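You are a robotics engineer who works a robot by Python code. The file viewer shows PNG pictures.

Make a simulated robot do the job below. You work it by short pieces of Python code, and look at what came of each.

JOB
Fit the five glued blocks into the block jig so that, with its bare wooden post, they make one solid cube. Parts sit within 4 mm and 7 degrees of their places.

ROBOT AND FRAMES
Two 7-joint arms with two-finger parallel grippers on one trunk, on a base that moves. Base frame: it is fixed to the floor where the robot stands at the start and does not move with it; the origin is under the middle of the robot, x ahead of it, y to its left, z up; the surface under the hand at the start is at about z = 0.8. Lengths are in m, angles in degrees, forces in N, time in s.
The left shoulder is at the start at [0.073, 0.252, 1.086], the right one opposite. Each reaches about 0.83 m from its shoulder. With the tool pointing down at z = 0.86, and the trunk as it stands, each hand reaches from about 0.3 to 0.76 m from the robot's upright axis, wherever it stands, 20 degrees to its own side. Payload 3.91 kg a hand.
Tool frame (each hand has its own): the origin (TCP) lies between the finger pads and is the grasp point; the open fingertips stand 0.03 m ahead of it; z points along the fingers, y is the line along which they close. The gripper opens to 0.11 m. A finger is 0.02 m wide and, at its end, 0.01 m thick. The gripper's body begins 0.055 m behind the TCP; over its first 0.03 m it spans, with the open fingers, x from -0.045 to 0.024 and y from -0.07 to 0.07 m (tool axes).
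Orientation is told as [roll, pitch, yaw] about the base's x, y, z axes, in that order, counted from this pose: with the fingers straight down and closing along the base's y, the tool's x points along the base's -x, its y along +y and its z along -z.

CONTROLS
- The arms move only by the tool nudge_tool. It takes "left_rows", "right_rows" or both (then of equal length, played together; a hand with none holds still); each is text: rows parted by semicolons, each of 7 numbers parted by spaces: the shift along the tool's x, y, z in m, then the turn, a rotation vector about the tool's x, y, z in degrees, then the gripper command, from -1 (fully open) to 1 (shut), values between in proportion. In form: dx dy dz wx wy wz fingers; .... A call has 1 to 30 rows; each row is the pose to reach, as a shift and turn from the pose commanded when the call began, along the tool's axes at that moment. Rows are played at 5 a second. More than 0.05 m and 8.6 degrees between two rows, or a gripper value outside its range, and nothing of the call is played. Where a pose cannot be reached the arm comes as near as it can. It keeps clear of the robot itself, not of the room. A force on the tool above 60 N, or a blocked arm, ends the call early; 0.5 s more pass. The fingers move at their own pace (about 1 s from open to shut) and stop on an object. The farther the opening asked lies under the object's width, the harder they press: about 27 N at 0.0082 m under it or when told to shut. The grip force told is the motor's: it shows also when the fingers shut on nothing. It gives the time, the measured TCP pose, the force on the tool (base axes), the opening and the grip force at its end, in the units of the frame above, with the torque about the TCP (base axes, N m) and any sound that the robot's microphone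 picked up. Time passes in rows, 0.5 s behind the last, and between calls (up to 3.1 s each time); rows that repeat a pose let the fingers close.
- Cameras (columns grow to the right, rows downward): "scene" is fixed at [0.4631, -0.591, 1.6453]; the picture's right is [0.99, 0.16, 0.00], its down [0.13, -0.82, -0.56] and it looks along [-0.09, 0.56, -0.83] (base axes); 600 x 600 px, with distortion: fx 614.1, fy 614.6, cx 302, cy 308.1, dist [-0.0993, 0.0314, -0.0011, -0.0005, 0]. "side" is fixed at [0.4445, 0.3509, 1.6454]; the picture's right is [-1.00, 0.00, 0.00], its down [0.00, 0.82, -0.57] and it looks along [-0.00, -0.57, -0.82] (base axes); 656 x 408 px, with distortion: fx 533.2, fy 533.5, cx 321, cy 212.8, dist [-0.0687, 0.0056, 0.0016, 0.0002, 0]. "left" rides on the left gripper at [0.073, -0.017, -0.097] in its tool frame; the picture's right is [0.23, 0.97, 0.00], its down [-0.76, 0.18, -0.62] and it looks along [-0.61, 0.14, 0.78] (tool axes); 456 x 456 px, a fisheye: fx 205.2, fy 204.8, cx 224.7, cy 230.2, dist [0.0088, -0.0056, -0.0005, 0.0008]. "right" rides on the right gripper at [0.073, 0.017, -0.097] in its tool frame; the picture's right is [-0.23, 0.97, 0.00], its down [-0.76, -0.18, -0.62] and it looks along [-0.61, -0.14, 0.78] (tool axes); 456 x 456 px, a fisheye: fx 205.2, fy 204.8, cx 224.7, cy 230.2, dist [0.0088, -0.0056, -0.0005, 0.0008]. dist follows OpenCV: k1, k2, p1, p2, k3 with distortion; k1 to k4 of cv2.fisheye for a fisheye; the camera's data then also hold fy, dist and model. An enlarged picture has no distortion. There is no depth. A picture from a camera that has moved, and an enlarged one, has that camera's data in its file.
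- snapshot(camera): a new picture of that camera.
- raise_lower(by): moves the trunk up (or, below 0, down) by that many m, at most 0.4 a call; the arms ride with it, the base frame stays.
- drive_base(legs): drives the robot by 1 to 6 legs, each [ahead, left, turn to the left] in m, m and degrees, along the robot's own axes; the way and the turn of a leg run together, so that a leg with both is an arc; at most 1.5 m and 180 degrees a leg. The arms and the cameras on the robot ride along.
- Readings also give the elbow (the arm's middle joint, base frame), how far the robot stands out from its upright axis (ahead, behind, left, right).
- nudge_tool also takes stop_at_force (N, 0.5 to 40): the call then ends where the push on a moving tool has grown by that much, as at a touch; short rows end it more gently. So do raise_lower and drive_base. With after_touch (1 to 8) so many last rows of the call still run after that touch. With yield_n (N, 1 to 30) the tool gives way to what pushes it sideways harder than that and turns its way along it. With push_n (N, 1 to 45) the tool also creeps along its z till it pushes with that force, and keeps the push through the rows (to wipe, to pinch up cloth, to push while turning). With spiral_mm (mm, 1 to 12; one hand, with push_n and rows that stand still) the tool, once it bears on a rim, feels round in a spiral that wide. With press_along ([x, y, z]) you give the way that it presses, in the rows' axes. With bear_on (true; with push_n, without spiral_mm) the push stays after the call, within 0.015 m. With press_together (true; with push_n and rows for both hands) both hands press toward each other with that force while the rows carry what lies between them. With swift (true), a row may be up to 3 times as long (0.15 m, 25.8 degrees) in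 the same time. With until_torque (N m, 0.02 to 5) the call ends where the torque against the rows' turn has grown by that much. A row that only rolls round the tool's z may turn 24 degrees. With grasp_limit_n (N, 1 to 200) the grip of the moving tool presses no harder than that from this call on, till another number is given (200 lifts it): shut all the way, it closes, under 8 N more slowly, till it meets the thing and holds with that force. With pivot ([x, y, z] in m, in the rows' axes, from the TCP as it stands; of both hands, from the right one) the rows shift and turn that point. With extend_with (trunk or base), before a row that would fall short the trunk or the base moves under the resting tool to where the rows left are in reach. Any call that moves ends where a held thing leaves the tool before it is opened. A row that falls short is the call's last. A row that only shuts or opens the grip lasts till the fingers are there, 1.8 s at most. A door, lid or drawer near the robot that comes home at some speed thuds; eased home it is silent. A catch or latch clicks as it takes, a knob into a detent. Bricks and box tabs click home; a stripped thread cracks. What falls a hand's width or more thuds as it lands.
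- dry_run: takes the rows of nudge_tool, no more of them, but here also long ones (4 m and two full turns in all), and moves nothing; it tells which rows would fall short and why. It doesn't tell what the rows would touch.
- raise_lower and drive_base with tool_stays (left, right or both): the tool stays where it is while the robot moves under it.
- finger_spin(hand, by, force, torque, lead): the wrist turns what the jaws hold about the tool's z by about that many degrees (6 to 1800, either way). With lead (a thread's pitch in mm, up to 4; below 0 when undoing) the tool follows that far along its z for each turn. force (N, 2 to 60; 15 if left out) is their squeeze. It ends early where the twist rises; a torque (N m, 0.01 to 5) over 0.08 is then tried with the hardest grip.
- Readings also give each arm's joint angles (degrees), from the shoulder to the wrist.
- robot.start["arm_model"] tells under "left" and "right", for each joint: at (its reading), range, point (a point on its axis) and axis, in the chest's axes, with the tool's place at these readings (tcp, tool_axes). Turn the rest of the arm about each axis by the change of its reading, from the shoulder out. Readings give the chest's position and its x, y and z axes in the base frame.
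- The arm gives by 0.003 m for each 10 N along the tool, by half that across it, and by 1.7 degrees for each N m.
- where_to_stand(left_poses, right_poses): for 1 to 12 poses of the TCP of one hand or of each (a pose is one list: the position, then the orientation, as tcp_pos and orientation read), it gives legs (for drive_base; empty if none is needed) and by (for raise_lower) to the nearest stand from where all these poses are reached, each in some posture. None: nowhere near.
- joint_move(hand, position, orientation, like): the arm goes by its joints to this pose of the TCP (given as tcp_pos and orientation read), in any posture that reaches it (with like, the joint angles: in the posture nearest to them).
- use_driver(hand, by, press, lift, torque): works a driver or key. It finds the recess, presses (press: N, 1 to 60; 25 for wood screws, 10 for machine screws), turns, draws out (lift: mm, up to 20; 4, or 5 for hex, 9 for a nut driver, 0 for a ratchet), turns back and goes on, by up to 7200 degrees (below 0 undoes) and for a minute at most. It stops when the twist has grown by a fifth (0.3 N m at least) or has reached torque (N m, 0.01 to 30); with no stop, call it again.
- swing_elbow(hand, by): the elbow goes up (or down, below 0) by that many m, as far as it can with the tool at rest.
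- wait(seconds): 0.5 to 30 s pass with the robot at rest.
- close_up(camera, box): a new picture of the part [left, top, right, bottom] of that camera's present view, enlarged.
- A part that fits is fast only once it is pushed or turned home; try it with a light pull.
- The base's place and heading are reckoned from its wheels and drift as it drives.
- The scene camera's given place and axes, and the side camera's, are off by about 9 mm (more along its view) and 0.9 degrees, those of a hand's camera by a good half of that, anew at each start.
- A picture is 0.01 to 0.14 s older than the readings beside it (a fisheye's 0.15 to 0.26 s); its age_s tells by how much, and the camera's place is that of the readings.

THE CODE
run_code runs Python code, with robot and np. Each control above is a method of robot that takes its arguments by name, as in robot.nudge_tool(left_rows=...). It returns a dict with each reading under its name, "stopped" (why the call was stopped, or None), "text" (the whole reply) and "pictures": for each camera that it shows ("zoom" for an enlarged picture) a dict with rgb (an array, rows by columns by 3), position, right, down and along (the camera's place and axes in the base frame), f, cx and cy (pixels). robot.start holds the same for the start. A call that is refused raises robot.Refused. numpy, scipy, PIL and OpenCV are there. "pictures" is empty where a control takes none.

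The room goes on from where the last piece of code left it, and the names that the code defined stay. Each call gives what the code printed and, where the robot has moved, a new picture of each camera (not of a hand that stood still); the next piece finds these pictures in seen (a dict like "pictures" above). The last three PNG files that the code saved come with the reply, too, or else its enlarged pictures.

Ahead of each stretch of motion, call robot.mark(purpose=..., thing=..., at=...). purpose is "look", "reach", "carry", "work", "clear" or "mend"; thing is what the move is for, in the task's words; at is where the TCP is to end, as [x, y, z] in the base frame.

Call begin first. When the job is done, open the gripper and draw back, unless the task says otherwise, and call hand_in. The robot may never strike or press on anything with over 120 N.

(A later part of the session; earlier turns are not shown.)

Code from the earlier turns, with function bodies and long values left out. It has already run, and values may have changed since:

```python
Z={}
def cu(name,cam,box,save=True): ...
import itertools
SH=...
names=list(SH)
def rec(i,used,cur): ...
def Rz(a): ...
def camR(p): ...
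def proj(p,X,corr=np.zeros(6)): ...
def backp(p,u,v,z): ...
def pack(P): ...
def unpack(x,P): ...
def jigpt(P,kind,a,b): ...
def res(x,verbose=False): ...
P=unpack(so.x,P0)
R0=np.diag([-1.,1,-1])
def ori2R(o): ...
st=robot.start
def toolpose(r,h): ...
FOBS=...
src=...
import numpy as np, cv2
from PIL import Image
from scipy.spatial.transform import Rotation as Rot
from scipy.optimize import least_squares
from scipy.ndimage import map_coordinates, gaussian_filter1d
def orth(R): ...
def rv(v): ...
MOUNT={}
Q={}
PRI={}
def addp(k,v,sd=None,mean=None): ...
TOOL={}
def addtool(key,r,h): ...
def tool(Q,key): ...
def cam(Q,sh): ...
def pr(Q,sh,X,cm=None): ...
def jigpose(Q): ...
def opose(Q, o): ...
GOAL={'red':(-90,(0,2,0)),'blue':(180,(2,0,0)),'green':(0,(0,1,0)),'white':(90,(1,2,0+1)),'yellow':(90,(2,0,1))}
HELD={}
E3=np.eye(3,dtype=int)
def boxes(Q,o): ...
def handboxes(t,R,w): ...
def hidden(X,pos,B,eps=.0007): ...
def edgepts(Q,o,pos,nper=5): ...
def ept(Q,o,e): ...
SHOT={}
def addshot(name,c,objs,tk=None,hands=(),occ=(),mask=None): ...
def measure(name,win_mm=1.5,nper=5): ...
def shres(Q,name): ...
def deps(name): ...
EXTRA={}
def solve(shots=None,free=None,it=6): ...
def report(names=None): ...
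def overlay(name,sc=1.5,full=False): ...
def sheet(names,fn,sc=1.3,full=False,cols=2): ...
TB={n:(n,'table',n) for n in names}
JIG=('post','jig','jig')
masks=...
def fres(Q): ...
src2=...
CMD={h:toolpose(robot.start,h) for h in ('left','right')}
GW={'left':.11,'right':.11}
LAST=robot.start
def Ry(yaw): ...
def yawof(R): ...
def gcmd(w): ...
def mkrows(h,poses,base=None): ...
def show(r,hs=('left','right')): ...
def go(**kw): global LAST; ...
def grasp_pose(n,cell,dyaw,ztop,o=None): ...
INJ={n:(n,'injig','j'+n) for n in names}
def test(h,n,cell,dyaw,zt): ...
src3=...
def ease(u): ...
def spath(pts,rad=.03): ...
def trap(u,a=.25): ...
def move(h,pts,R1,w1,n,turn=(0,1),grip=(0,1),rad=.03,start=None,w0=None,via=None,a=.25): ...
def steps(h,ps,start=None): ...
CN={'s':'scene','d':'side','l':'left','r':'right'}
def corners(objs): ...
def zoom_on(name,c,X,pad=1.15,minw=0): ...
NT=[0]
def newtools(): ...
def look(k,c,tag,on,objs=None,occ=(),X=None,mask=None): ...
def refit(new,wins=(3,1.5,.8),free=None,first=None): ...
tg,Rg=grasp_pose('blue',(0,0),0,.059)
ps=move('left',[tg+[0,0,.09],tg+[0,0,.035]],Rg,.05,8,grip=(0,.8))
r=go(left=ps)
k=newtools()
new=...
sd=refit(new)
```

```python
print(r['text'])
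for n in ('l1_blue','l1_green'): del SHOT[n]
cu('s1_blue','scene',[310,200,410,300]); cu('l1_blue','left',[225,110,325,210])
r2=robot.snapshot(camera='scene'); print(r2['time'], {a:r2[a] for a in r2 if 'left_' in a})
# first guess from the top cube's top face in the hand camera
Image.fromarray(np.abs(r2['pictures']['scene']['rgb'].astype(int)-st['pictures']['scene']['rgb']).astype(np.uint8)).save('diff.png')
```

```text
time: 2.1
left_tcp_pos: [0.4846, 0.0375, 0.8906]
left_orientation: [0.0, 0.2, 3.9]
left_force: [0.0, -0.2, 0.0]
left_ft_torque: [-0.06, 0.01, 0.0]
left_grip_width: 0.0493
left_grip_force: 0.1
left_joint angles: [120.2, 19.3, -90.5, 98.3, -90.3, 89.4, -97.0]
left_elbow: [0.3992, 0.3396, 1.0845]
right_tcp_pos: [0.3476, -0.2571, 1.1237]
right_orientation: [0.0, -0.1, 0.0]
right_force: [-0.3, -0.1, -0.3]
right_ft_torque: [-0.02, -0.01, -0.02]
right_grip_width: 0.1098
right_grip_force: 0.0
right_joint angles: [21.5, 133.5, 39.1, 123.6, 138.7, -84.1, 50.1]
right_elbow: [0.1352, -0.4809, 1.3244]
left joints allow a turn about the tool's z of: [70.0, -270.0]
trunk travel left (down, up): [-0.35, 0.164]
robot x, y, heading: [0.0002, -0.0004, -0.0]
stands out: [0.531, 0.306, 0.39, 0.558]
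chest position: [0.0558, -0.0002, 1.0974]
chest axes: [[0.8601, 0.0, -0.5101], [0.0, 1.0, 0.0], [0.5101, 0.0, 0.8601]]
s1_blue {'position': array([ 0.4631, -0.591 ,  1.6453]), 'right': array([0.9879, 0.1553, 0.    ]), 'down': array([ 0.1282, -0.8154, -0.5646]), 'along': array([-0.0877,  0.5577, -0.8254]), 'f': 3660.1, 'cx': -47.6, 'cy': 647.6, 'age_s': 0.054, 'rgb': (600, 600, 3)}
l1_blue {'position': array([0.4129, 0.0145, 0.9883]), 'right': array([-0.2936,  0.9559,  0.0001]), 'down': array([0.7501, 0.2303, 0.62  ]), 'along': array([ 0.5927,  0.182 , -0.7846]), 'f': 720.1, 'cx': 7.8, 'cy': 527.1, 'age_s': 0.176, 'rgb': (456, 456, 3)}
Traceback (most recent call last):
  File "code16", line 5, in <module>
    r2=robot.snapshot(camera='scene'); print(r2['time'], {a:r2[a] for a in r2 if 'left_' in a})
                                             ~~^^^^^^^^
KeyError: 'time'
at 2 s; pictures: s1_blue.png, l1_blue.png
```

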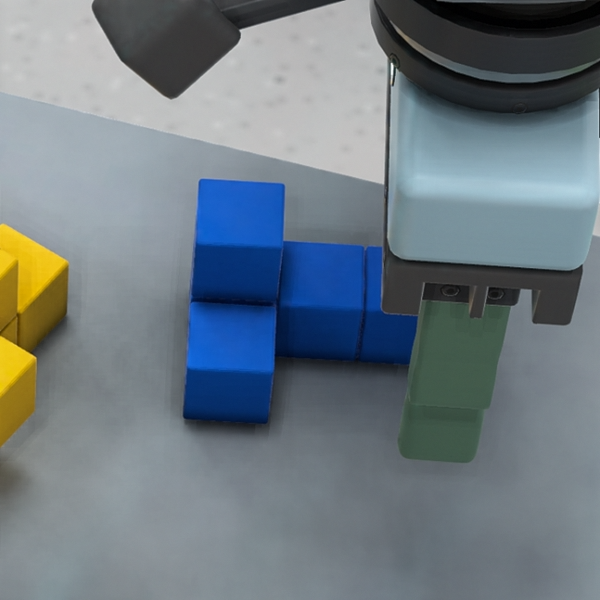

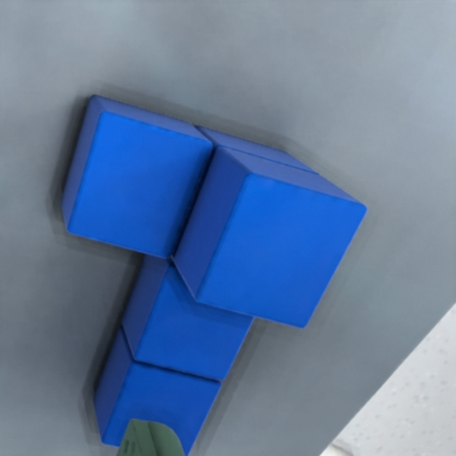

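```python
for n in ('l1_jig','l1_blue'): print(Z[n]['position'],Z[n]['along'],Z[n]['right'],Z[n]['age_s'])
print(seen['left']['position'],seen['left']['along'])
addp('blue2',Q['blue']); TB['blue']=('blue','table','blue2')
X=backp(Z['l1_blue'],283,247,Q['zt'][0]+.0495); Q['blue2'][:2]=X[:2]; print(X)
hands=[('l1',.0493),('r1',.11)]
addshot('l1_blue','l',[TB['blue']],tk='l1',hands=hands); addshot('s1_blue','s',[TB['blue']],hands=hands,mask=lambda u,v:u>378)
new=['l1_blue','s1_blue']
refit(new,wins=(4,2),free=['blue2'])
new+=[look('1','d',n,[TB[n]]) for n in ('yellow','white','red','green')]+[look('1','l','yellow',[TB['yellow']]),look('1','r','blue',[TB['blue']])]
new+=[look('1','d','jig',[JIG],mask=lambda u,v:(u<300)|((v>215)&(u<440)&(v<345)))]
sd=refit(new,wins=(1.5,.8))
for kk in ('s','gr','zt','jigd','jig','cl','cr','cs','cd','blue2','yellow','nl1','nr1'): print(kk,Q[kk],sd[kk])
sheet(new,'a.png',.9,cols=3)
```

```text
[0.4129 0.0145 0.9883] [ 0.5927  0.182  -0.7846] [-0.2936  0.9559  0.0001] 0.176
[0.4129 0.0145 0.9883] [ 0.5927  0.182  -0.7846] [-0.2936  0.9559  0.0001] 0.176
[0.4129 0.0145 0.9883] [ 0.5927  0.182  -0.7846]
[0.4389 0.0776 0.8469]
l1_blue blue:55/0.05 | s1_blue  | 
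l1_blue blue:56/0.06 | s1_blue  | d1_yellow yellow:65/0.08 | d1_white white:16/0.15 | d1_red red:59/0.09 | d1_green green:50/0.06 | l1_yellow yellow:69/0.09 | r1_blue blue:93/0.18 | d1_jig post:22/0.10 | 
s [0.0251] [0.0001]
gr [0.0006 0.0005] [0.0001 0.0002]
zt [0.7969] [0.0018]
jigd [0.0384 0.0456 0.0072 0.0647 0.0118] [0.0001 0.0001 0.0002 0.0002 0.0002]
jig [ 0.4127 -0.1232 -8.973 ] [0.0009 0.0003 0.1168]
cl [ 0.0014 -0.0008 -0.0005  0.0031  0.0015  0.0012] [0.0003 0.0005 0.0016 0.0017 0.0018 0.0017]
cr [0.0038 0.0012 0.0051 0.0092 0.0084 0.0054] [0.0004 0.0006 0.0015 0.0018 0.0019 0.0017]
cs [-0.0141  0.001   0.     -0.0131  0.0016  0.0005] [0.0015 0.0014 0.0027 0.001  0.0012 0.0014]
cd [ 0.0029  0.0041  0.0021 -0.0034 -0.0054 -0.0024] [0.0015 0.0013 0.0026 0.0009 0.0014 0.0015]
blue2 [0.4386 0.0798 2.7878] [0.0009 0.0005 0.1879]
yellow [  0.338    0.0367 -28.6314] [0.0008 0.0004 0.1333]
nl1 [-0.0003  0.0007 -0.0002  0.0005  0.0005 -0.0008] [0.0003 0.0003 0.0003 0.0015 0.0017 0.0014]
nr1 [ 0.0001 -0.      0.0001  0.0005 -0.0004 -0.0003] [0.0004 0.0004 0.0004 0.0015 0.0017 0.0017]
at 2 s; pictures: a.png
```

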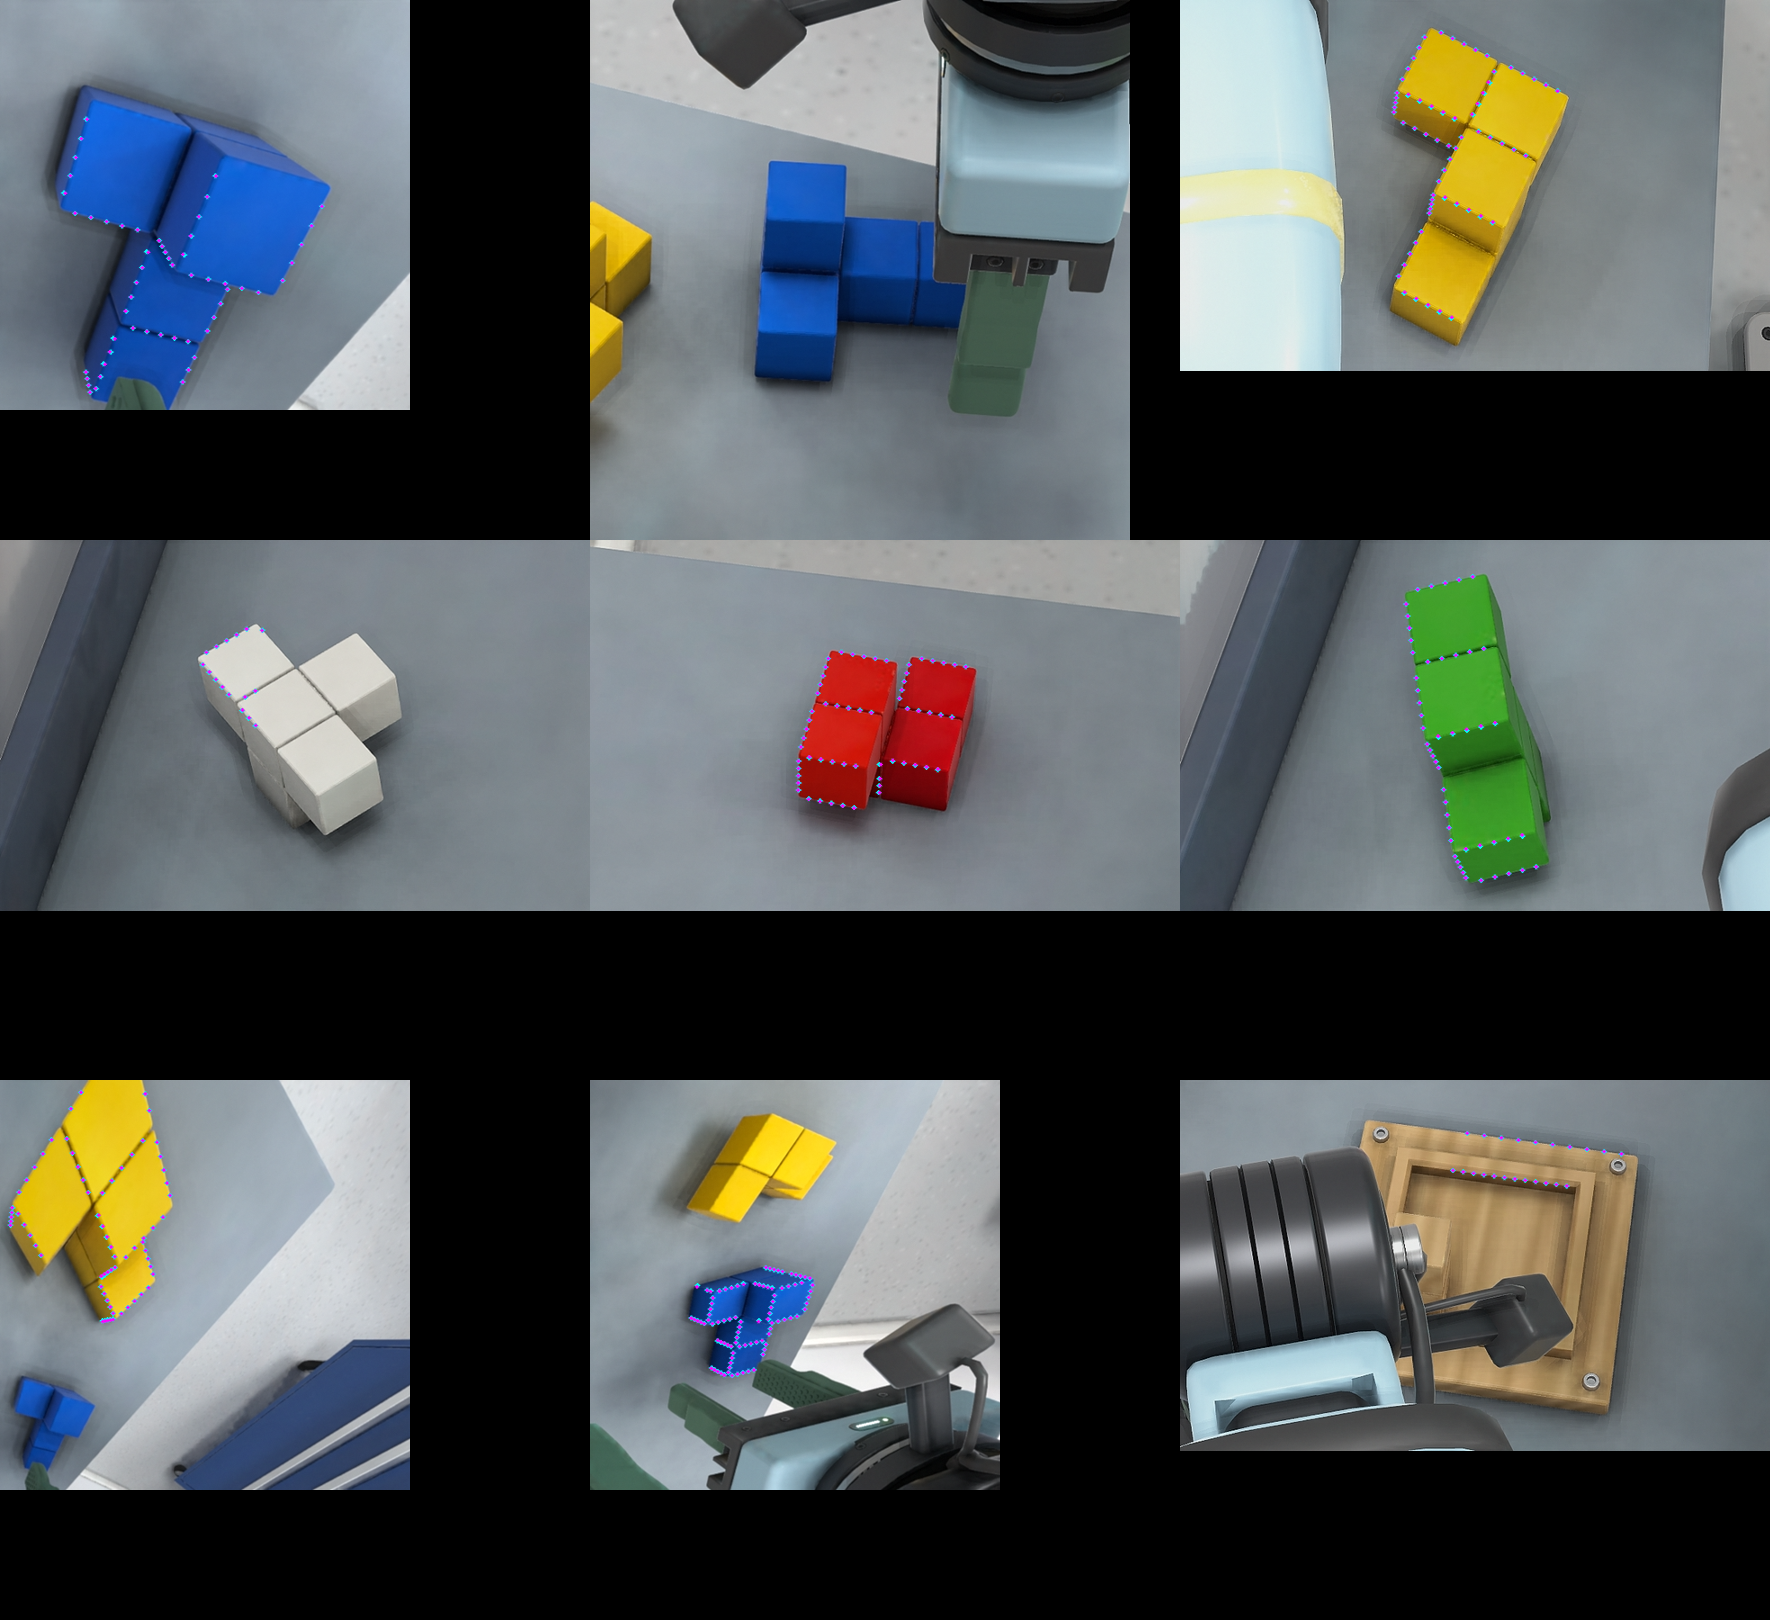

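```python
tg,Rg=grasp_pose('blue',(0,0),0,.059)
ps=move('left',[tg+[0,0,.036],tg+[0,0,.028]],Rg,.05,5,rad=.015)
print(steps('left',ps))
robot.mark(purpose='reach',thing='blue block',at=tg.tolist())
r=go(left=ps)
k=newtools()
new=[look(k,'l','blue',[TB['blue']]),look(k,'l','jig',[JIG])]
for n in new: measure(n,3)
report(new); sheet(new,'a.png',1.5)
```

```text
(np.float64(0.0179), np.float64(0.26))
left off aim mm [-1.1489 -2.677  -1.1658] deg [-0.0949 -0.1048  0.1122]
t 3.7 stopped None
left [0.4375, 0.0771, 0.8827] [-0.1, -0.1, 2.9] F [0.7, 0.1, -0.4] T [0.05, -0.03, 0.03] w 0.0493 0.1 q [120.6, 28.1, -91.9, 113.0, -91.0, 88.1, -92.1] el [0.3825, 0.3805, 1.0843]
chest [0.0546, -0.0011, 1.0943] base [0.0002, -0.0004, -0.0]
["left joints allow a turn about the tool's z of: [80.0, -260.0]"]
l2_blue blue:2/2.43 | l2_jig post:91/1.49 |
at 4 s; pictures: scene, left, side, a.png
```

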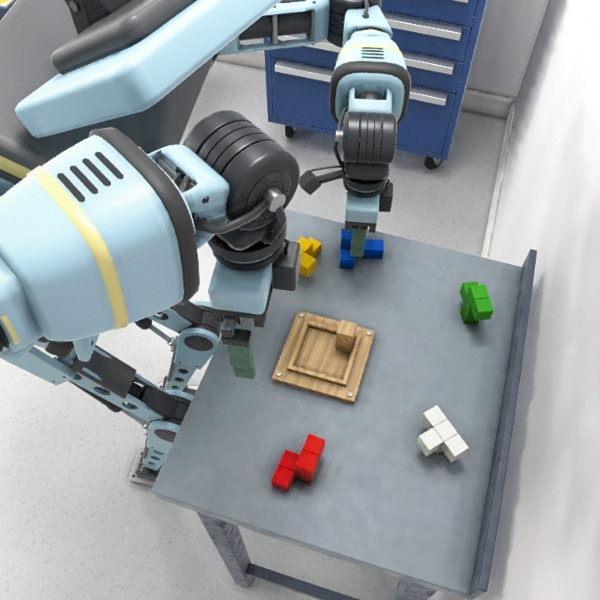

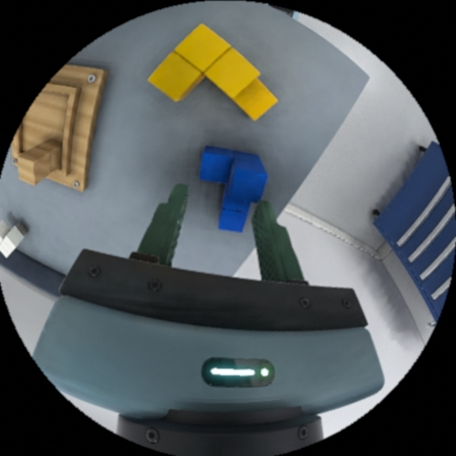

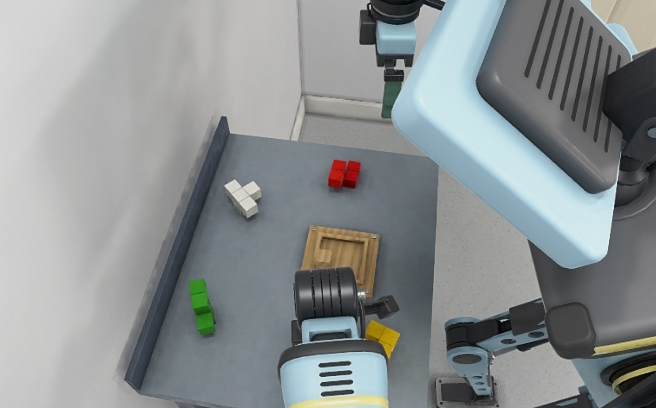

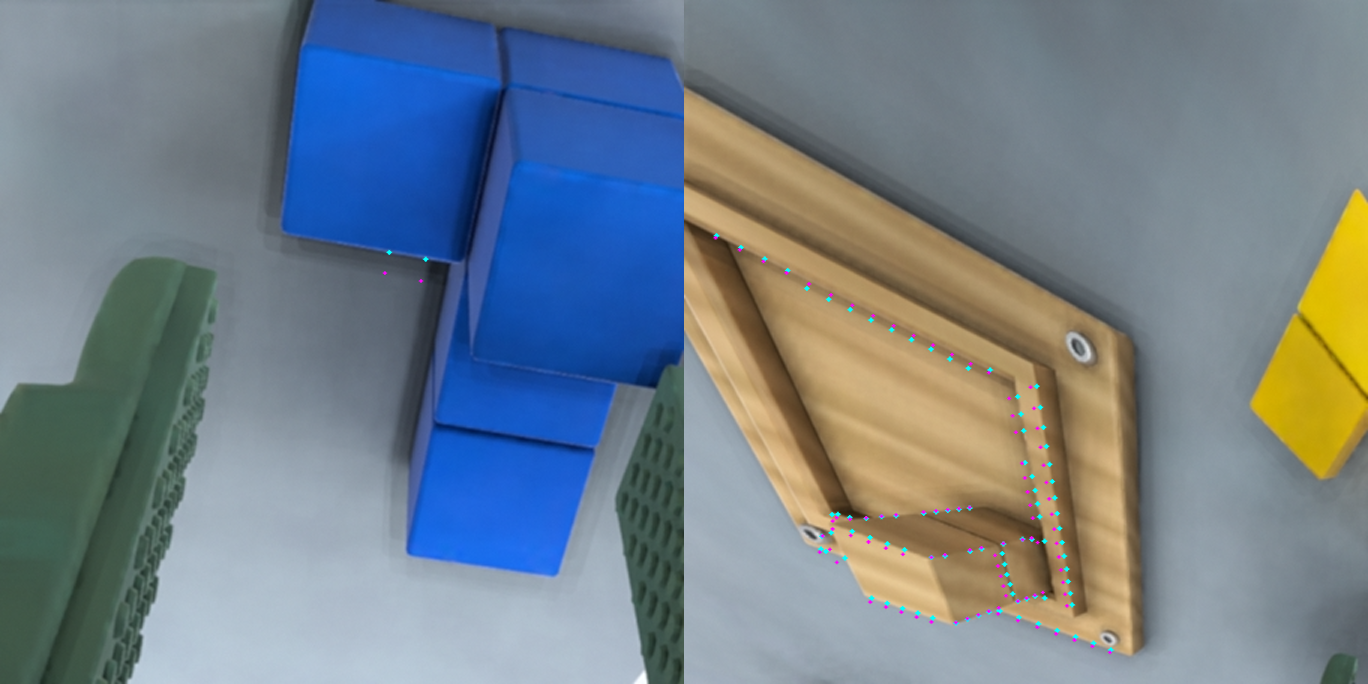

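```python
print(Z['l2_blue']['position'],Z['l2_blue']['along'],Z['l2_blue']['age_s'])
rr=robot.snapshot(camera='left'); print(rr.keys(), rr['text']); p=rr['pictures']['left']; print(p['position'],p['along'],p['age_s'])
new=[look('2','l','blueB',[TB['blue']]),look('2','l','yellow',[TB['yellow']]),look('2','s','blue',[TB['blue']]),look('2','r','blue',[TB['blue']])]
sheet(new,'a.png',1.2,full=True)
```

```text
[0.3643 0.0585 0.9797] [ 0.5996  0.1715 -0.7817] 0.179
dict_keys(['stopped', 'text', 'taken', 'pictures']) taken
[0.3643 0.0585 0.9797] [ 0.5996  0.1715 -0.7817] 0.179
at 4 s; pictures: a.png
```

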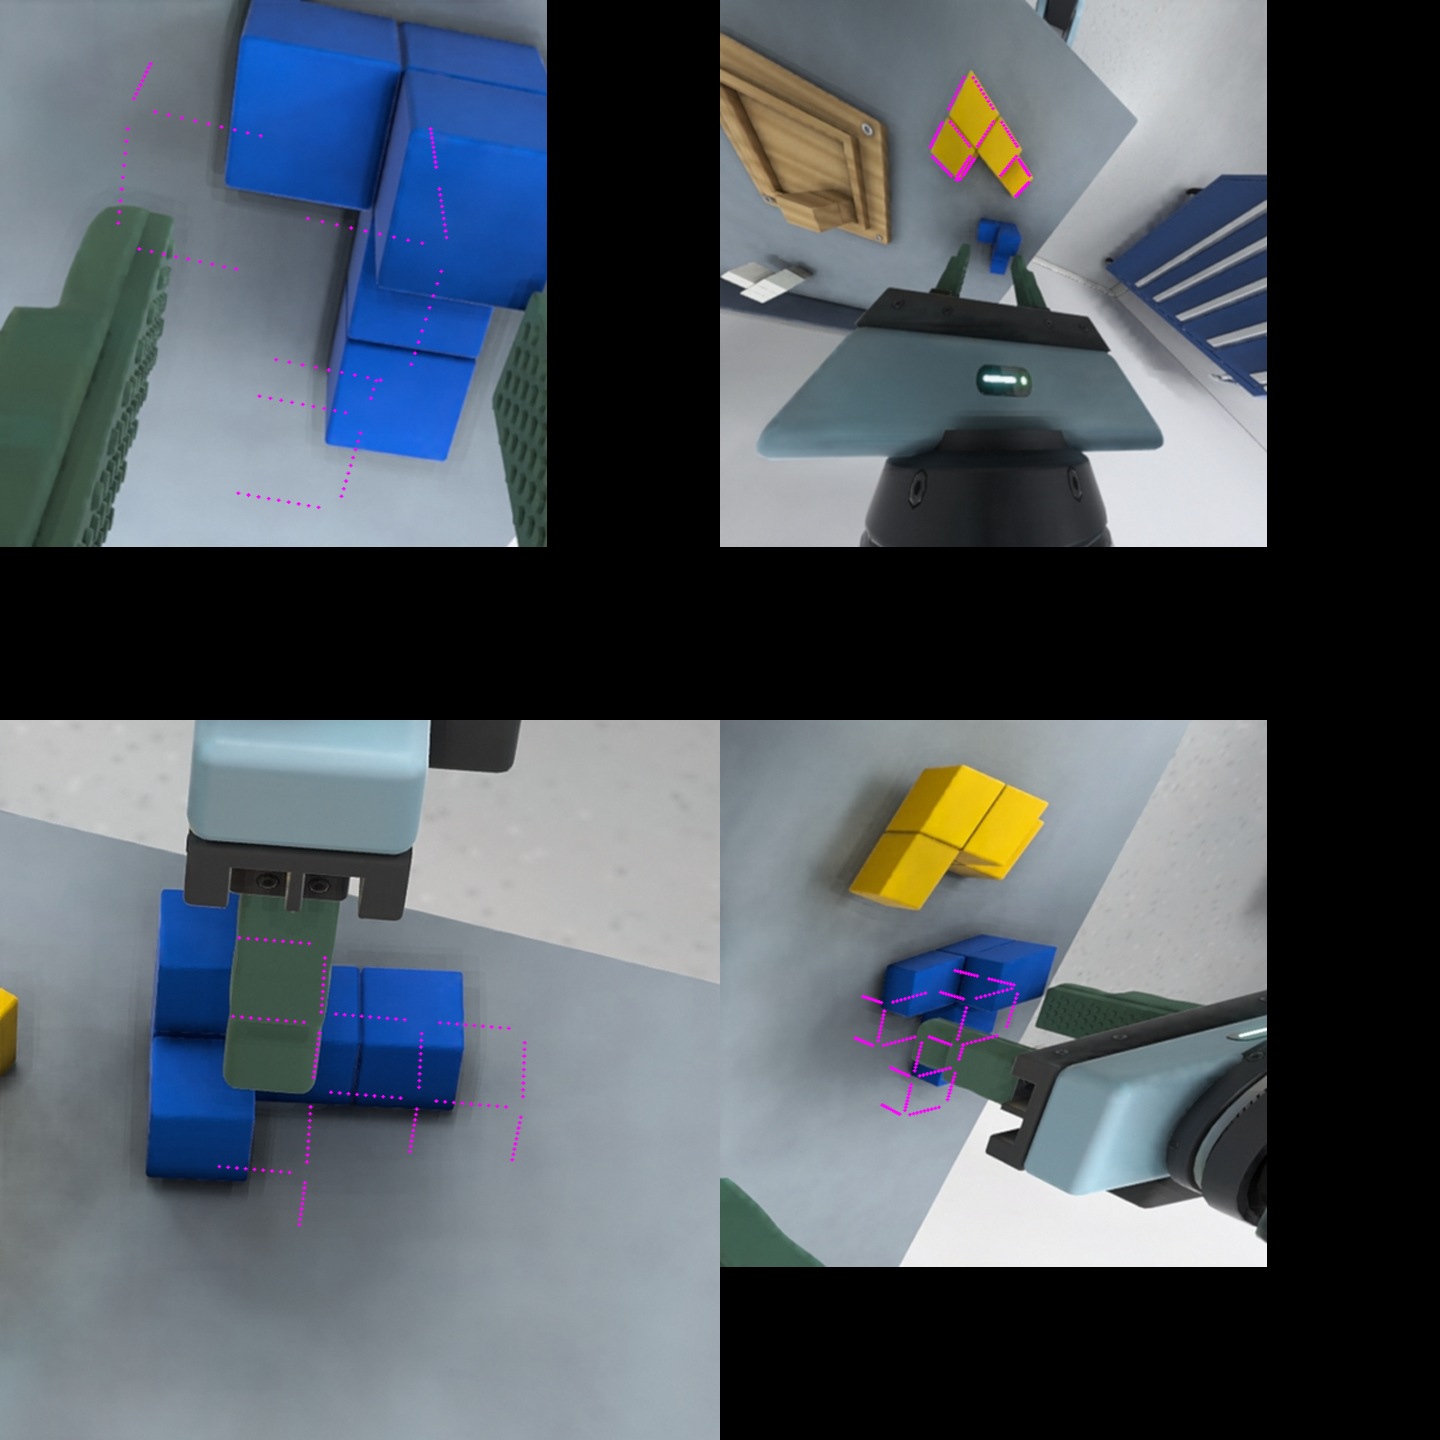

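```python
for n in ('l2_blue','l2_yellow'): del SHOT[n]
def handboxes(t,R,w):
    B=[(t+R@[-.01,0,-.085],R,np.array([.036,.073,.031])),(t+R@[0,0,-.17],R,np.array([.033,.033,.06]))]
    for a in (-1,1):
        B.append((t+R@[0,a*(w/2+.005),.0],R,np.array([.0115,.0068,.0315])))
        B.append((t+R@[0,a*(w/2+.009),-.02],R,np.array([.0135,.0108,.034])))
    return B
def solo(name,key,init,wins=(5,3,1.5,.8)):
    addp(key,init); SHOT[name]['objs']=[(SHOT[name]['objs'][0][0],'table',key)]
    for w in wins:
        measure(name,w); solve([name],[key],4)
    print(name,'age',Z[name]['age_s'],Q[key],end=' '); report([name])
SHOT['s1_blue']['hands']=SHOT['s1_blue']['hands'][:1]; SHOT['s2_blue']['hands']=SHOT['s2_blue']['hands'][:1]
for n in ('s1_blue','l1_blue','r1_blue'): solo(n,'b'+n,Q['blue2'])
for n in ('s2_blue','l2_blueB','r2_blue'): solo(n,'b'+n,Q['blue2']+[-.016,.014,0])
PRI['nl2']=(np.zeros(6),np.array([.003]*3+[.01]*3))
for w in (4,2,1): measure('l2_jig',w); solve(['l2_jig'],['nl2'])
print(Q['nl2']); report(['l2_jig'])
solo('l2_blueB','bl2_blueB',Q['bl2_blueB'])
# table's left edge
for u,v in ((530,180),(200,115)):
    pass
p=Z['s_blue']; print([backp(p,u,v,.797) for u,v in ((103,0),(599,120))])
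sheet(['s2_blue','l2_blueB','r2_blue','l2_jig'],'a.png',1.1)
```

```text
s1_blue age 0.054 [0.4386 0.0798 2.7878] s1_blue  | 
l1_blue age 0.176 [0.4386 0.0798 2.8362] l1_blue blue:55/0.06 | 
r1_blue age 0.165 [0.4387 0.0798 2.6502] r1_blue blue:93/0.19 | 
s2_blue age 0.09 [0.4232 0.0929 5.4236] s2_blue blue:32/0.14 | 
l2_blueB age 0.179 [0.4216 0.0944 5.3489] l2_blueB blue:36/0.12 | 
r2_blue age 0.168 [0.4234 0.092  5.0351] r2_blue blue:59/0.19 | 
[ 0.0003 -0.0008  0.0011 -0.0042 -0.0019 -0.0012]
l2_jig post:123/0.15 | 
l2_blueB age 0.179 [0.4226 0.0933 5.4683] l2_blueB blue:37/0.09 | 
[array([0.4547, 0.1771, 0.797 ]), array([0.6076, 0.1523, 0.797 ])]
at 4 s; pictures: a.png
```

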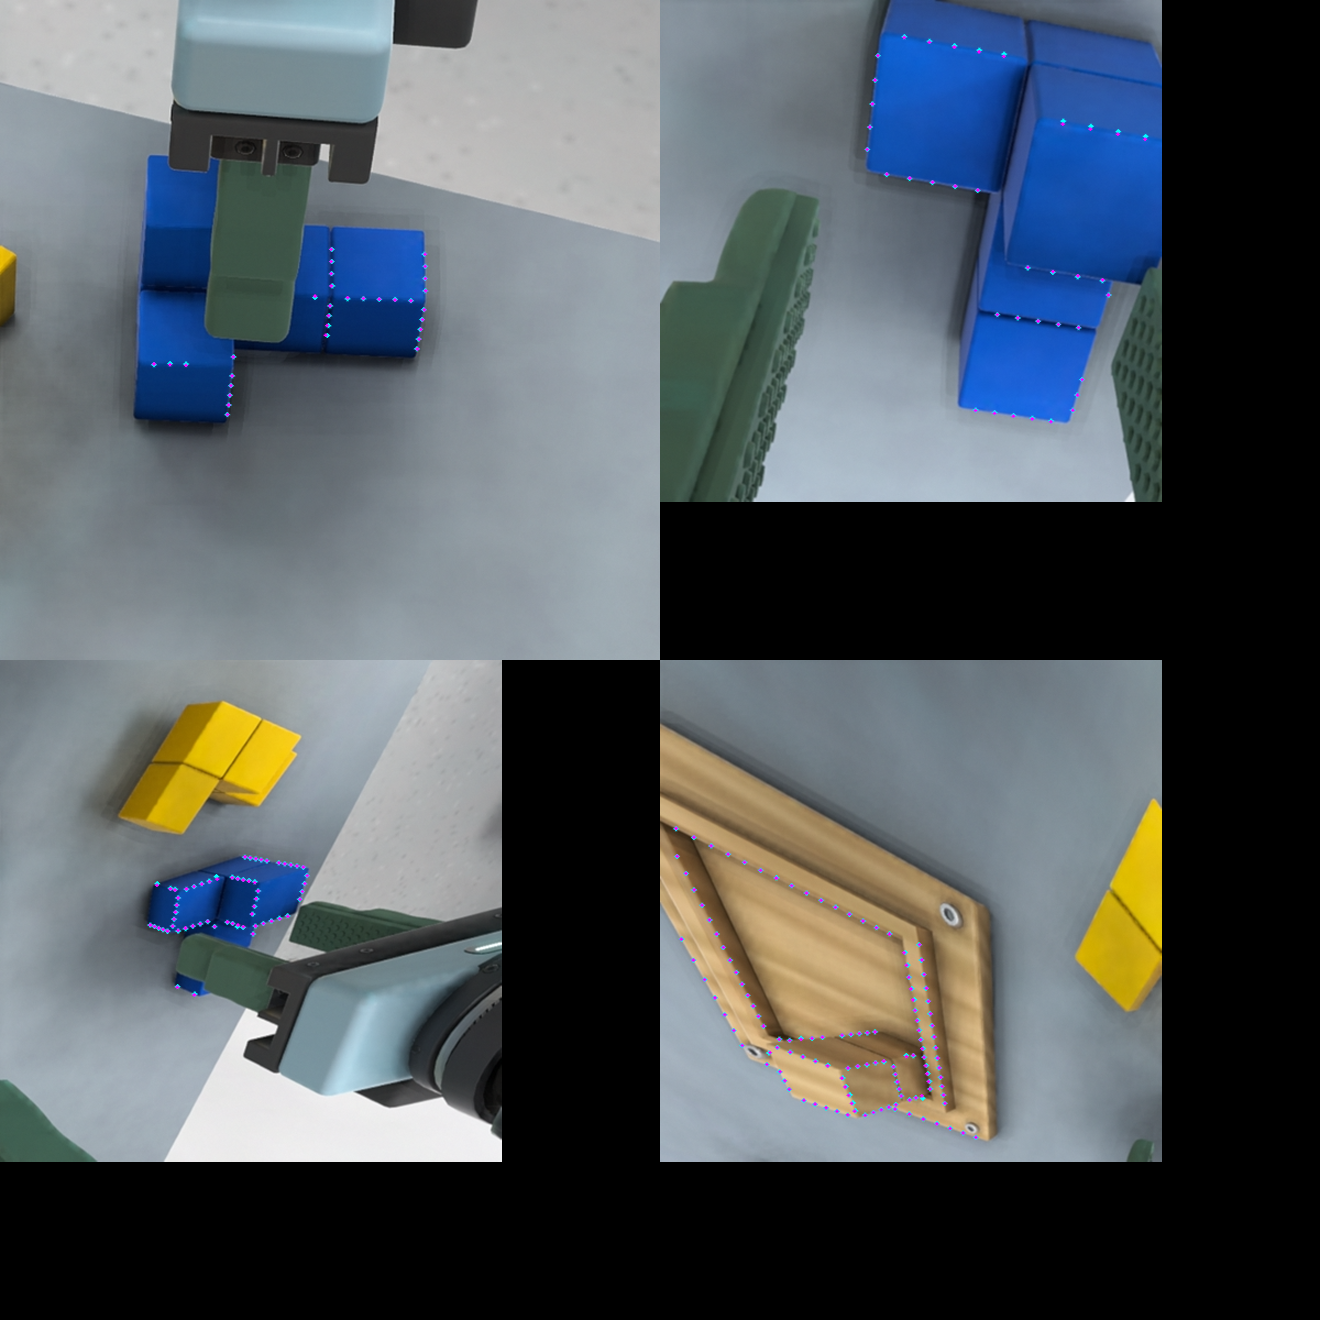

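```python
sheet(['s1_blue'],'a.png',1.2,full=True)
print(SHOT['s1_blue']['objs'],Q['bs1_blue'])
solo('s1_blue','bs1_blue',Q['blue2']+[-.009,.008,1])
```

```text
[('blue', 'table', 'bs1_blue')] [0.4386 0.0798 2.7878]
s1_blue age 0.054 [0.4265 0.0901 4.4012] s1_blue blue:49/0.07 |
at 4 s; pictures: a.png
```

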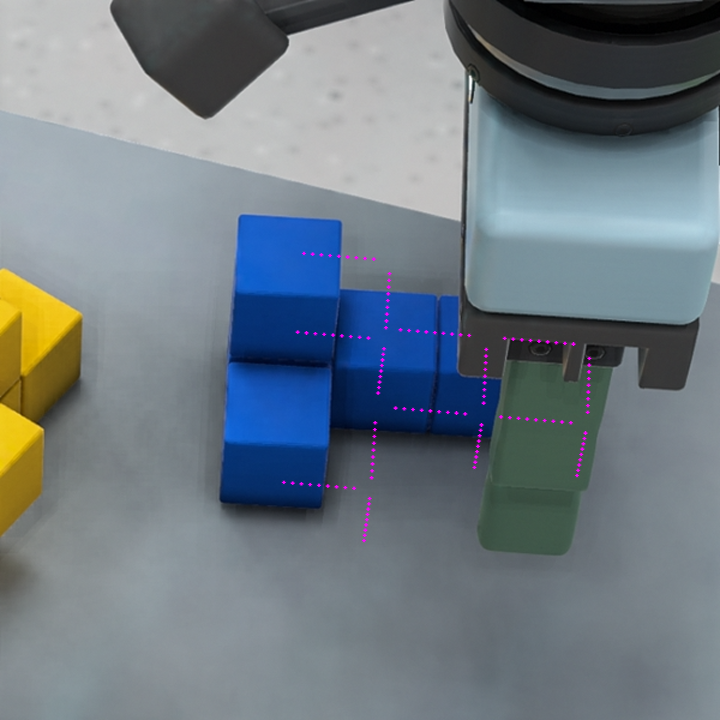

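```python
for n in ('s1_blue','l1_blue','r1_blue','r2_blue'): del SHOT[n]
for kk in [kk for kk in Q if kk.startswith(('bs','bl1','bl2','br'))]: del Q[kk]
Q['blue2'][:]=[.4230,.0930,5.4]
for n in ('s2_blue','l2_blueB'): SHOT[n]['objs']=[TB['blue']]; measure(n,1.)
PRI['nl1']=PRI['nl2']
sd=solve(); print(Q['blue2'],Q['zt'],sd['zt'])
tg,Rg=grasp_pose('blue',(0,0),0,.060)
ps=move('left',[tg+[0,0,.027],tg],Rg,.05,7,rad=.008,turn=(0,.5))
print(steps('left',ps))
robot.mark(purpose='reach',thing='blue block',at=tg.tolist())
r=go(left=ps)
def settle(s=.5):
    global LAST
    LAST=robot.wait(seconds=s); show(LAST)
settle()
k=newtools()
new=[look(k,'l','blue',[TB['blue']]),look(k,'l','jig',[JIG]),look(k,'s','blue',[TB['blue']])]
for n in new: measure(n,2)
report(new); sheet(new,'a.png',1.1,cols=3)
```

```text
[0.4225 0.0939 5.4215] [0.7966] [0.0021]
(np.float64(0.0087), np.float64(0.89))
left off aim mm [ 1.282  -0.7628 -0.2012] deg [ 0.0093 -0.0996 -0.2215]
t 5.5 stopped None
left [0.4238, 0.0931, 0.8564] [0.0, -0.1, 5.2] F [0.4, 0.5, -0.5] T [-0.03, 0.03, 0.02] w 0.0493 0.1 q [117.9, 30.9, -93.8, 117.1, -94.8, 86.3, -88.4] el [0.3715, 0.3981, 1.0671]
chest [0.0545, -0.001, 1.0943] base [0.0002, -0.0004, -0.0]
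["left joints allow a turn about the tool's z of: [80.0, -260.0]"]
t 6.0 stopped None
left [0.4238, 0.0931, 0.8564] [0.0, -0.1, 5.2] F [-0.2, 0.5, -0.3] T [-0.01, 0.0, -0.01] w 0.0493 0.1 q [117.9, 31.0, -93.8, 117.1, -94.8, 86.3, -88.4] el [0.3715, 0.3981, 1.0671]
right [0.3476, -0.2571, 1.1237] [0.0, -0.1, 0.0] F [0.2, -0.1, 0.1] T [0.0, 0.0, -0.01] w 0.1098 0.1 q [21.8, 133.5, 39.3, 123.4, 138.9, -84.4, 50.0] el [0.1322, -0.4798, 1.3243]
chest [0.0545, -0.001, 1.0943] base [0.0002, -0.0004, -0.0]
l3_blue blue:53/1.01 | l3_jig post:83/1.22 | s3_blue blue:34/0.08 |
at 6 s; pictures: scene, left, side, a.png
```

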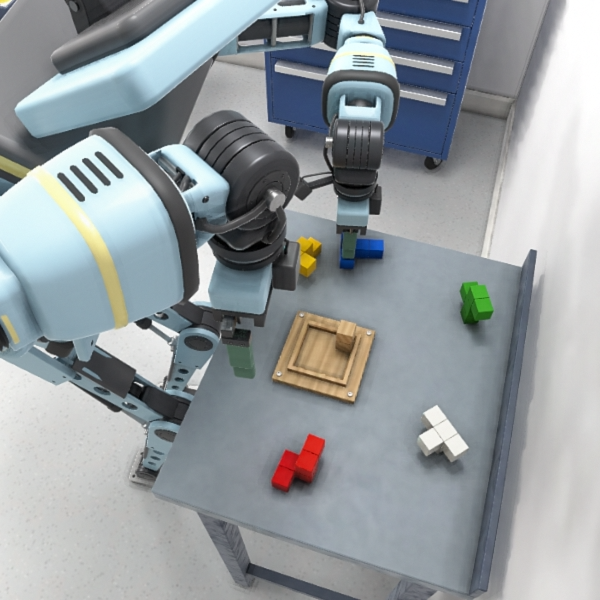

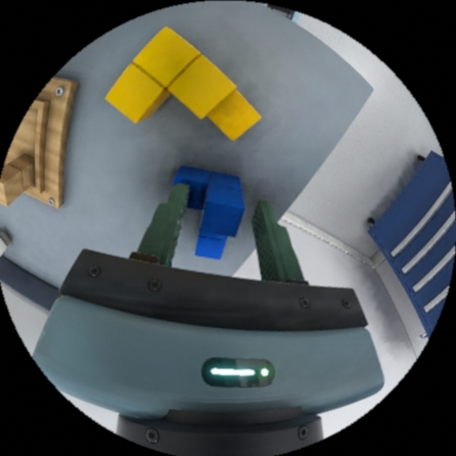

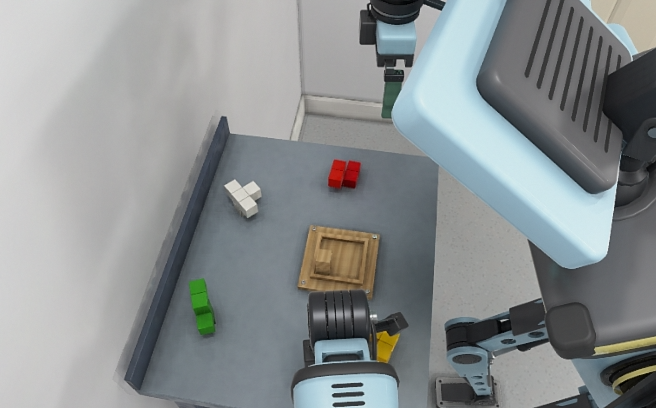

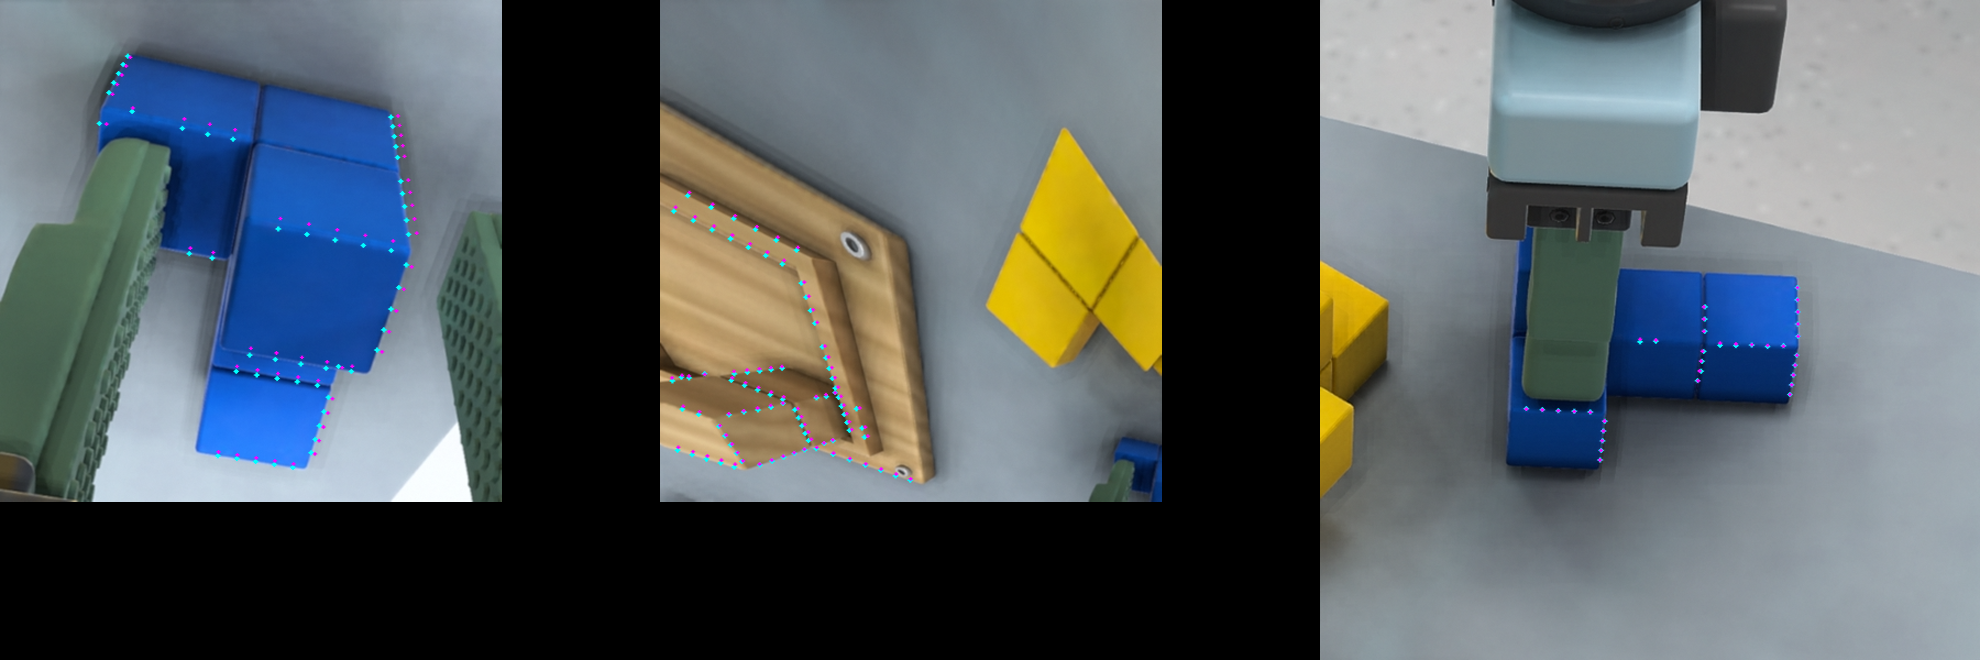

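```python
LOOSE=(np.zeros(6),np.array([.001]*3+[.003]*3))
for kk in ('nl0','nr0','nl1','nr1','nl2','nl3'): PRI[kk]=LOOSE
del SHOT['l3_jig']
new=['l3_blue','s3_blue',look('3','l','yellow',[TB['yellow']],X=corners([TB['yellow']])[:8]),look('3','d','jig',[JIG])]
Z['l3_jig']=robot.close_up(camera='left',box=[25,75,95,210])['pictures']['zoom']; addshot('l3_jig','l',[JIG],tk='l3'); new.append('l3_jig')
sd=refit(new,wins=(2.5,1.5,.8))
for kk in ('s','gr','zt','jigd','jig','cl','cr','cs','cd','blue2','yellow','nl0','nl1','nl2','nl3'): print(kk,Q[kk],sd[kk])
aims={'l1':[.4849,.0388,.8909],'l2':[.43865,.07978,.88387],'l3':tg}
for kk,a in aims.items(): print(kk,'read-aim',(TOOL[kk][0]-a)*1e3,'seen-aim',(tool(Q,kk)[0]-a)*1e3)
t,R=tool(Q,'l3'); tb,Rb=opose(Q,TB['blue']); print('blue in tool',R.T@(tb-t)*1e3, yawof(R)-Q['blue2'][2])
sheet(new,'a.png',1.1,cols=3)
```

```text
l3_blue blue:51/0.06 | s3_blue blue:36/0.11 | l3_yellow yellow:41/0.09 | d3_jig post:84/0.11 | l3_jig post:92/0.24 | 
s [0.0251] [0.0001]
gr [0.0006 0.0005] [0.0001 0.0002]
zt [0.7969] [0.0019]
jigd [0.0384 0.0455 0.0073 0.0649 0.0118] [0.0001 0.0001 0.0001 0.0002 0.0001]
jig [ 0.4126 -0.1231 -8.9099] [0.001  0.0006 0.1299]
cl [ 0.0014 -0.0008 -0.0011  0.0024  0.0017  0.0004] [0.0004 0.0005 0.0017 0.0018 0.0019 0.0018]
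cr [0.0039 0.0011 0.0047 0.0084 0.0076 0.0044] [0.0005 0.0006 0.0016 0.0027 0.0027 0.0022]
cs [-0.0136  0.001  -0.0002 -0.013   0.0009 -0.0005] [0.0017 0.0014 0.0031 0.0009 0.0014 0.0017]
cd [ 0.0032  0.0042  0.0005 -0.0032 -0.0057 -0.0035] [0.0016 0.0013 0.0029 0.0009 0.0015 0.0018]
blue2 [0.4229 0.0933 5.4444] [0.001  0.0006 0.1707]
yellow [  0.3377   0.0369 -28.5615] [0.0009 0.0006 0.1459]
nl0 [ 0.0005 -0.0004 -0.0002  0.001   0.0016  0.0003] [0.0006 0.0005 0.0006 0.0016 0.0019 0.0015]
nl1 [-0.0004  0.0013 -0.0005  0.0003  0.0003  0.0001] [0.0005 0.0005 0.0005 0.0017 0.0022 0.0016]
nl2 [ 0.0009 -0.0009  0.0007 -0.0028 -0.0008 -0.0029] [0.0005 0.0005 0.0005 0.0017 0.0022 0.0016]
nl3 [-0.0006  0.0002 -0.0003  0.0026 -0.0003  0.0014] [0.0005 0.0005 0.0006 0.0017 0.0021 0.0015]
l1 read-aim [-0.3 -1.3 -0.3] seen-aim [-0.7134 -0.0239 -0.7959]
l2 read-aim [-1.15 -2.68 -1.17] seen-aim [-0.2934 -3.5327 -0.4801]
l3 read-aim [ 1.282  -0.7628 -0.2012] seen-aim [ 0.6387 -0.5975 -0.4923]
blue in tool [ 0.4039 -0.1058 59.2388] -0.1630783816583108
at 6 s; pictures: none, as the robot has not moved
```

```python
AM=st['arm_model']
def fk(h,q,r=None):
    r=r or LAST; m=AM[h]; C=np.array(r['chest axes']).T; c=np.array(r['chest position'])
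    R=np.eye(3); t=np.zeros(3); pts=[]
    for p,a,q0,qq in zip(m['point'],m['axis'],m['at'],q):
        p=np.array(p); a=np.array(a)/np.linalg.norm(a); pts.append(c+C@(R@p+t)); D=rv(a*np.radians(qq-q0))
        t=t+R@(p-D@p); R=R@D
    return c+C@(R@np.array(m['tcp'])+t),C@R@orth(np.array(m['tool_axes']).T),np.array(pts)
for h in ('left','right'):
    t,R,pts=fk(h,LAST[h+'_joint angles']); print(t,yawof(R),R[:,2],pts[3],LAST[h+'_elbow'])
def ik(h,t,R,q0,ez=None,wq=1e-4):
    lo,hi=np.array(AM[h]['range']).T
    def f(q):
        a,B,p=fk(h,q); r=np.r_[(a-t)*10,Rot.from_matrix(B@R.T).as_rotvec(),wq*(q-q0)]
        return r if ez is None else np.r_[r,(p[3][2]-ez)*.3]
    s=least_squares(f,np.clip(q0,lo+.1,hi-.1),bounds=(lo,hi)); return s.x,np.linalg.norm(s.fun[:6]),fk(h,s.x)[2][3]
for h,n,cell,dy,zt in (('right','red',(1,1),90,.06),('right','white',(0,0),0,.06),('right','green',(0,-.5),0,.085),('left','green',(0,-.5),0,.085)):
    for o,dz in ((TB[n],0),(TB[n],.1),(INJ[n],.07),(INJ[n],0)):
        t,R=grasp_pose(n,cell,dy,zt,o); t=t+[0,0,dz]; q=np.array(LAST[h+'_joint angles']); out=[]
        for ez in ((1.3,1.25,1.2,1.15,1.1,1.05,1.0,.95) if h=='right' else (1.05,1.1,1.15,1.2,1.25)):
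            q,e,el=ik(h,t,R,q,ez); lo,hi=np.array(AM[h]['range']).T
            out.append('%.2f:%s'%(el[2],'%d(j%d)'%(np.minimum(q-lo,hi-q).min(),np.minimum(q-lo,hi-q).argmin()+1) if e<.005 else 'x'))
        print(h,n,t.round(3),round(yawof(R)),' '.join(out))
```

```text
[0.4218 0.0925 0.8551] 5.2558131430847554 [ 0.0027 -0.002  -1.    ] [0.3719 0.3968 1.0668] [0.3715, 0.3981, 1.0671]
[ 0.3457 -0.2578  1.123 ] 0.07215463185916694 [ 0.0011  0.0003 -1.    ] [ 0.1327 -0.4813  1.3203] [0.1322, -0.4798, 1.3243]
right red [ 0.413 -0.312  0.857] 76 1.29:0(j2) 1.25:11(j2) 1.20:18(j4) 1.15:18(j4) 1.10:17(j1) 1.07:0(j1) 1.07:0(j1) 1.07:0(j1)
right red [ 0.413 -0.312  0.957] 76 1.30:10(j2) 1.25:19(j4) 1.20:19(j4) 1.15:19(j4) 1.10:13(j1) 1.08:0(j1) 1.08:0(j1) 1.08:0(j1)
right red [ 0.413 -0.123  0.939] -9 1.21:0(j2) 1.21:0(j2) 1.20:0(j2) 1.15:3(j2) 1.10:3(j2) 1.06:0(j1) 1.06:0(j1) 1.06:0(j1)
right red [ 0.413 -0.123  0.869] -9 1.16:x 1.16:0(j2) 1.16:0(j2) 1.15:0(j2) 1.10:2(j2) 1.05:0(j1) 1.05:0(j1) 1.05:0(j1)
right white [ 0.597 -0.239  0.857] 39 1.14:x 1.14:0(j2) 1.14:0(j2) 1.14:0(j2) 1.10:3(j2) 1.05:0(j1) 1.05:0(j1) 1.05:0(j1)
right white [ 0.597 -0.239  0.957] 39 1.19:0(j2) 1.19:0(j2) 1.19:0(j2) 1.15:2(j2) 1.10:3(j2) 1.06:0(j1) 1.06:0(j1) 1.06:0(j1)
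right white [ 0.417 -0.098  0.964] 81 1.16:x 1.15:x 1.15:x 1.14:x 1.14:x 1.13:x 1.13:x 1.12:x
right white [ 0.417 -0.098  0.894] 81 1.11:x 1.10:x 1.10:x 1.09:x 1.09:x 1.08:x 1.07:x 1.07:x
right green [ 0.642 -0.024  0.882] 15 1.05:x 1.05:x 1.05:x 1.05:x 1.05:x 1.05:x 1.05:x 1.05:x
right green [ 0.642 -0.024  0.982] 15 1.11:x 1.11:x 1.11:x 1.11:x 1.11:x 1.11:x 1.11:x 1.11:x
right green [ 0.386 -0.132  0.964] -9 1.26:0(j2) 1.25:0(j2) 1.20:4(j2) 1.15:5(j2) 1.10:4(j2) 1.06:0(j1) 1.06:0(j1) 1.06:0(j1)
right green [ 0.386 -0.132  0.894] -9 1.20:0(j2) 1.20:0(j2) 1.20:0(j2) 1.15:4(j2) 1.10:5(j2) 1.05:0(j1) 1.05:0(j1) 1.05:0(j1)
left green [ 0.642 -0.024  0.882] 15 1.06:10(j2) 1.09:11(j2) 1.13:0(j3) 1.13:0(j3) 1.13:x
left green [ 0.642 -0.024  0.982] 15 1.10:2(j2) 1.10:2(j2) 1.13:8(j2) 1.16:4(j2) 1.16:x
left green [ 0.386 -0.132  0.964] -9 1.05:4(j6) 1.10:14(j2) 1.15:15(j2) 1.20:14(j2) 1.25:11(j2)
left green [ 0.386 -0.132  0.894] -9 1.05:14(j2) 1.10:15(j2) 1.15:14(j2) 1.20:10(j2) 1.25:5(j2)
at 6 s; pictures: none, as the robot has not moved
```

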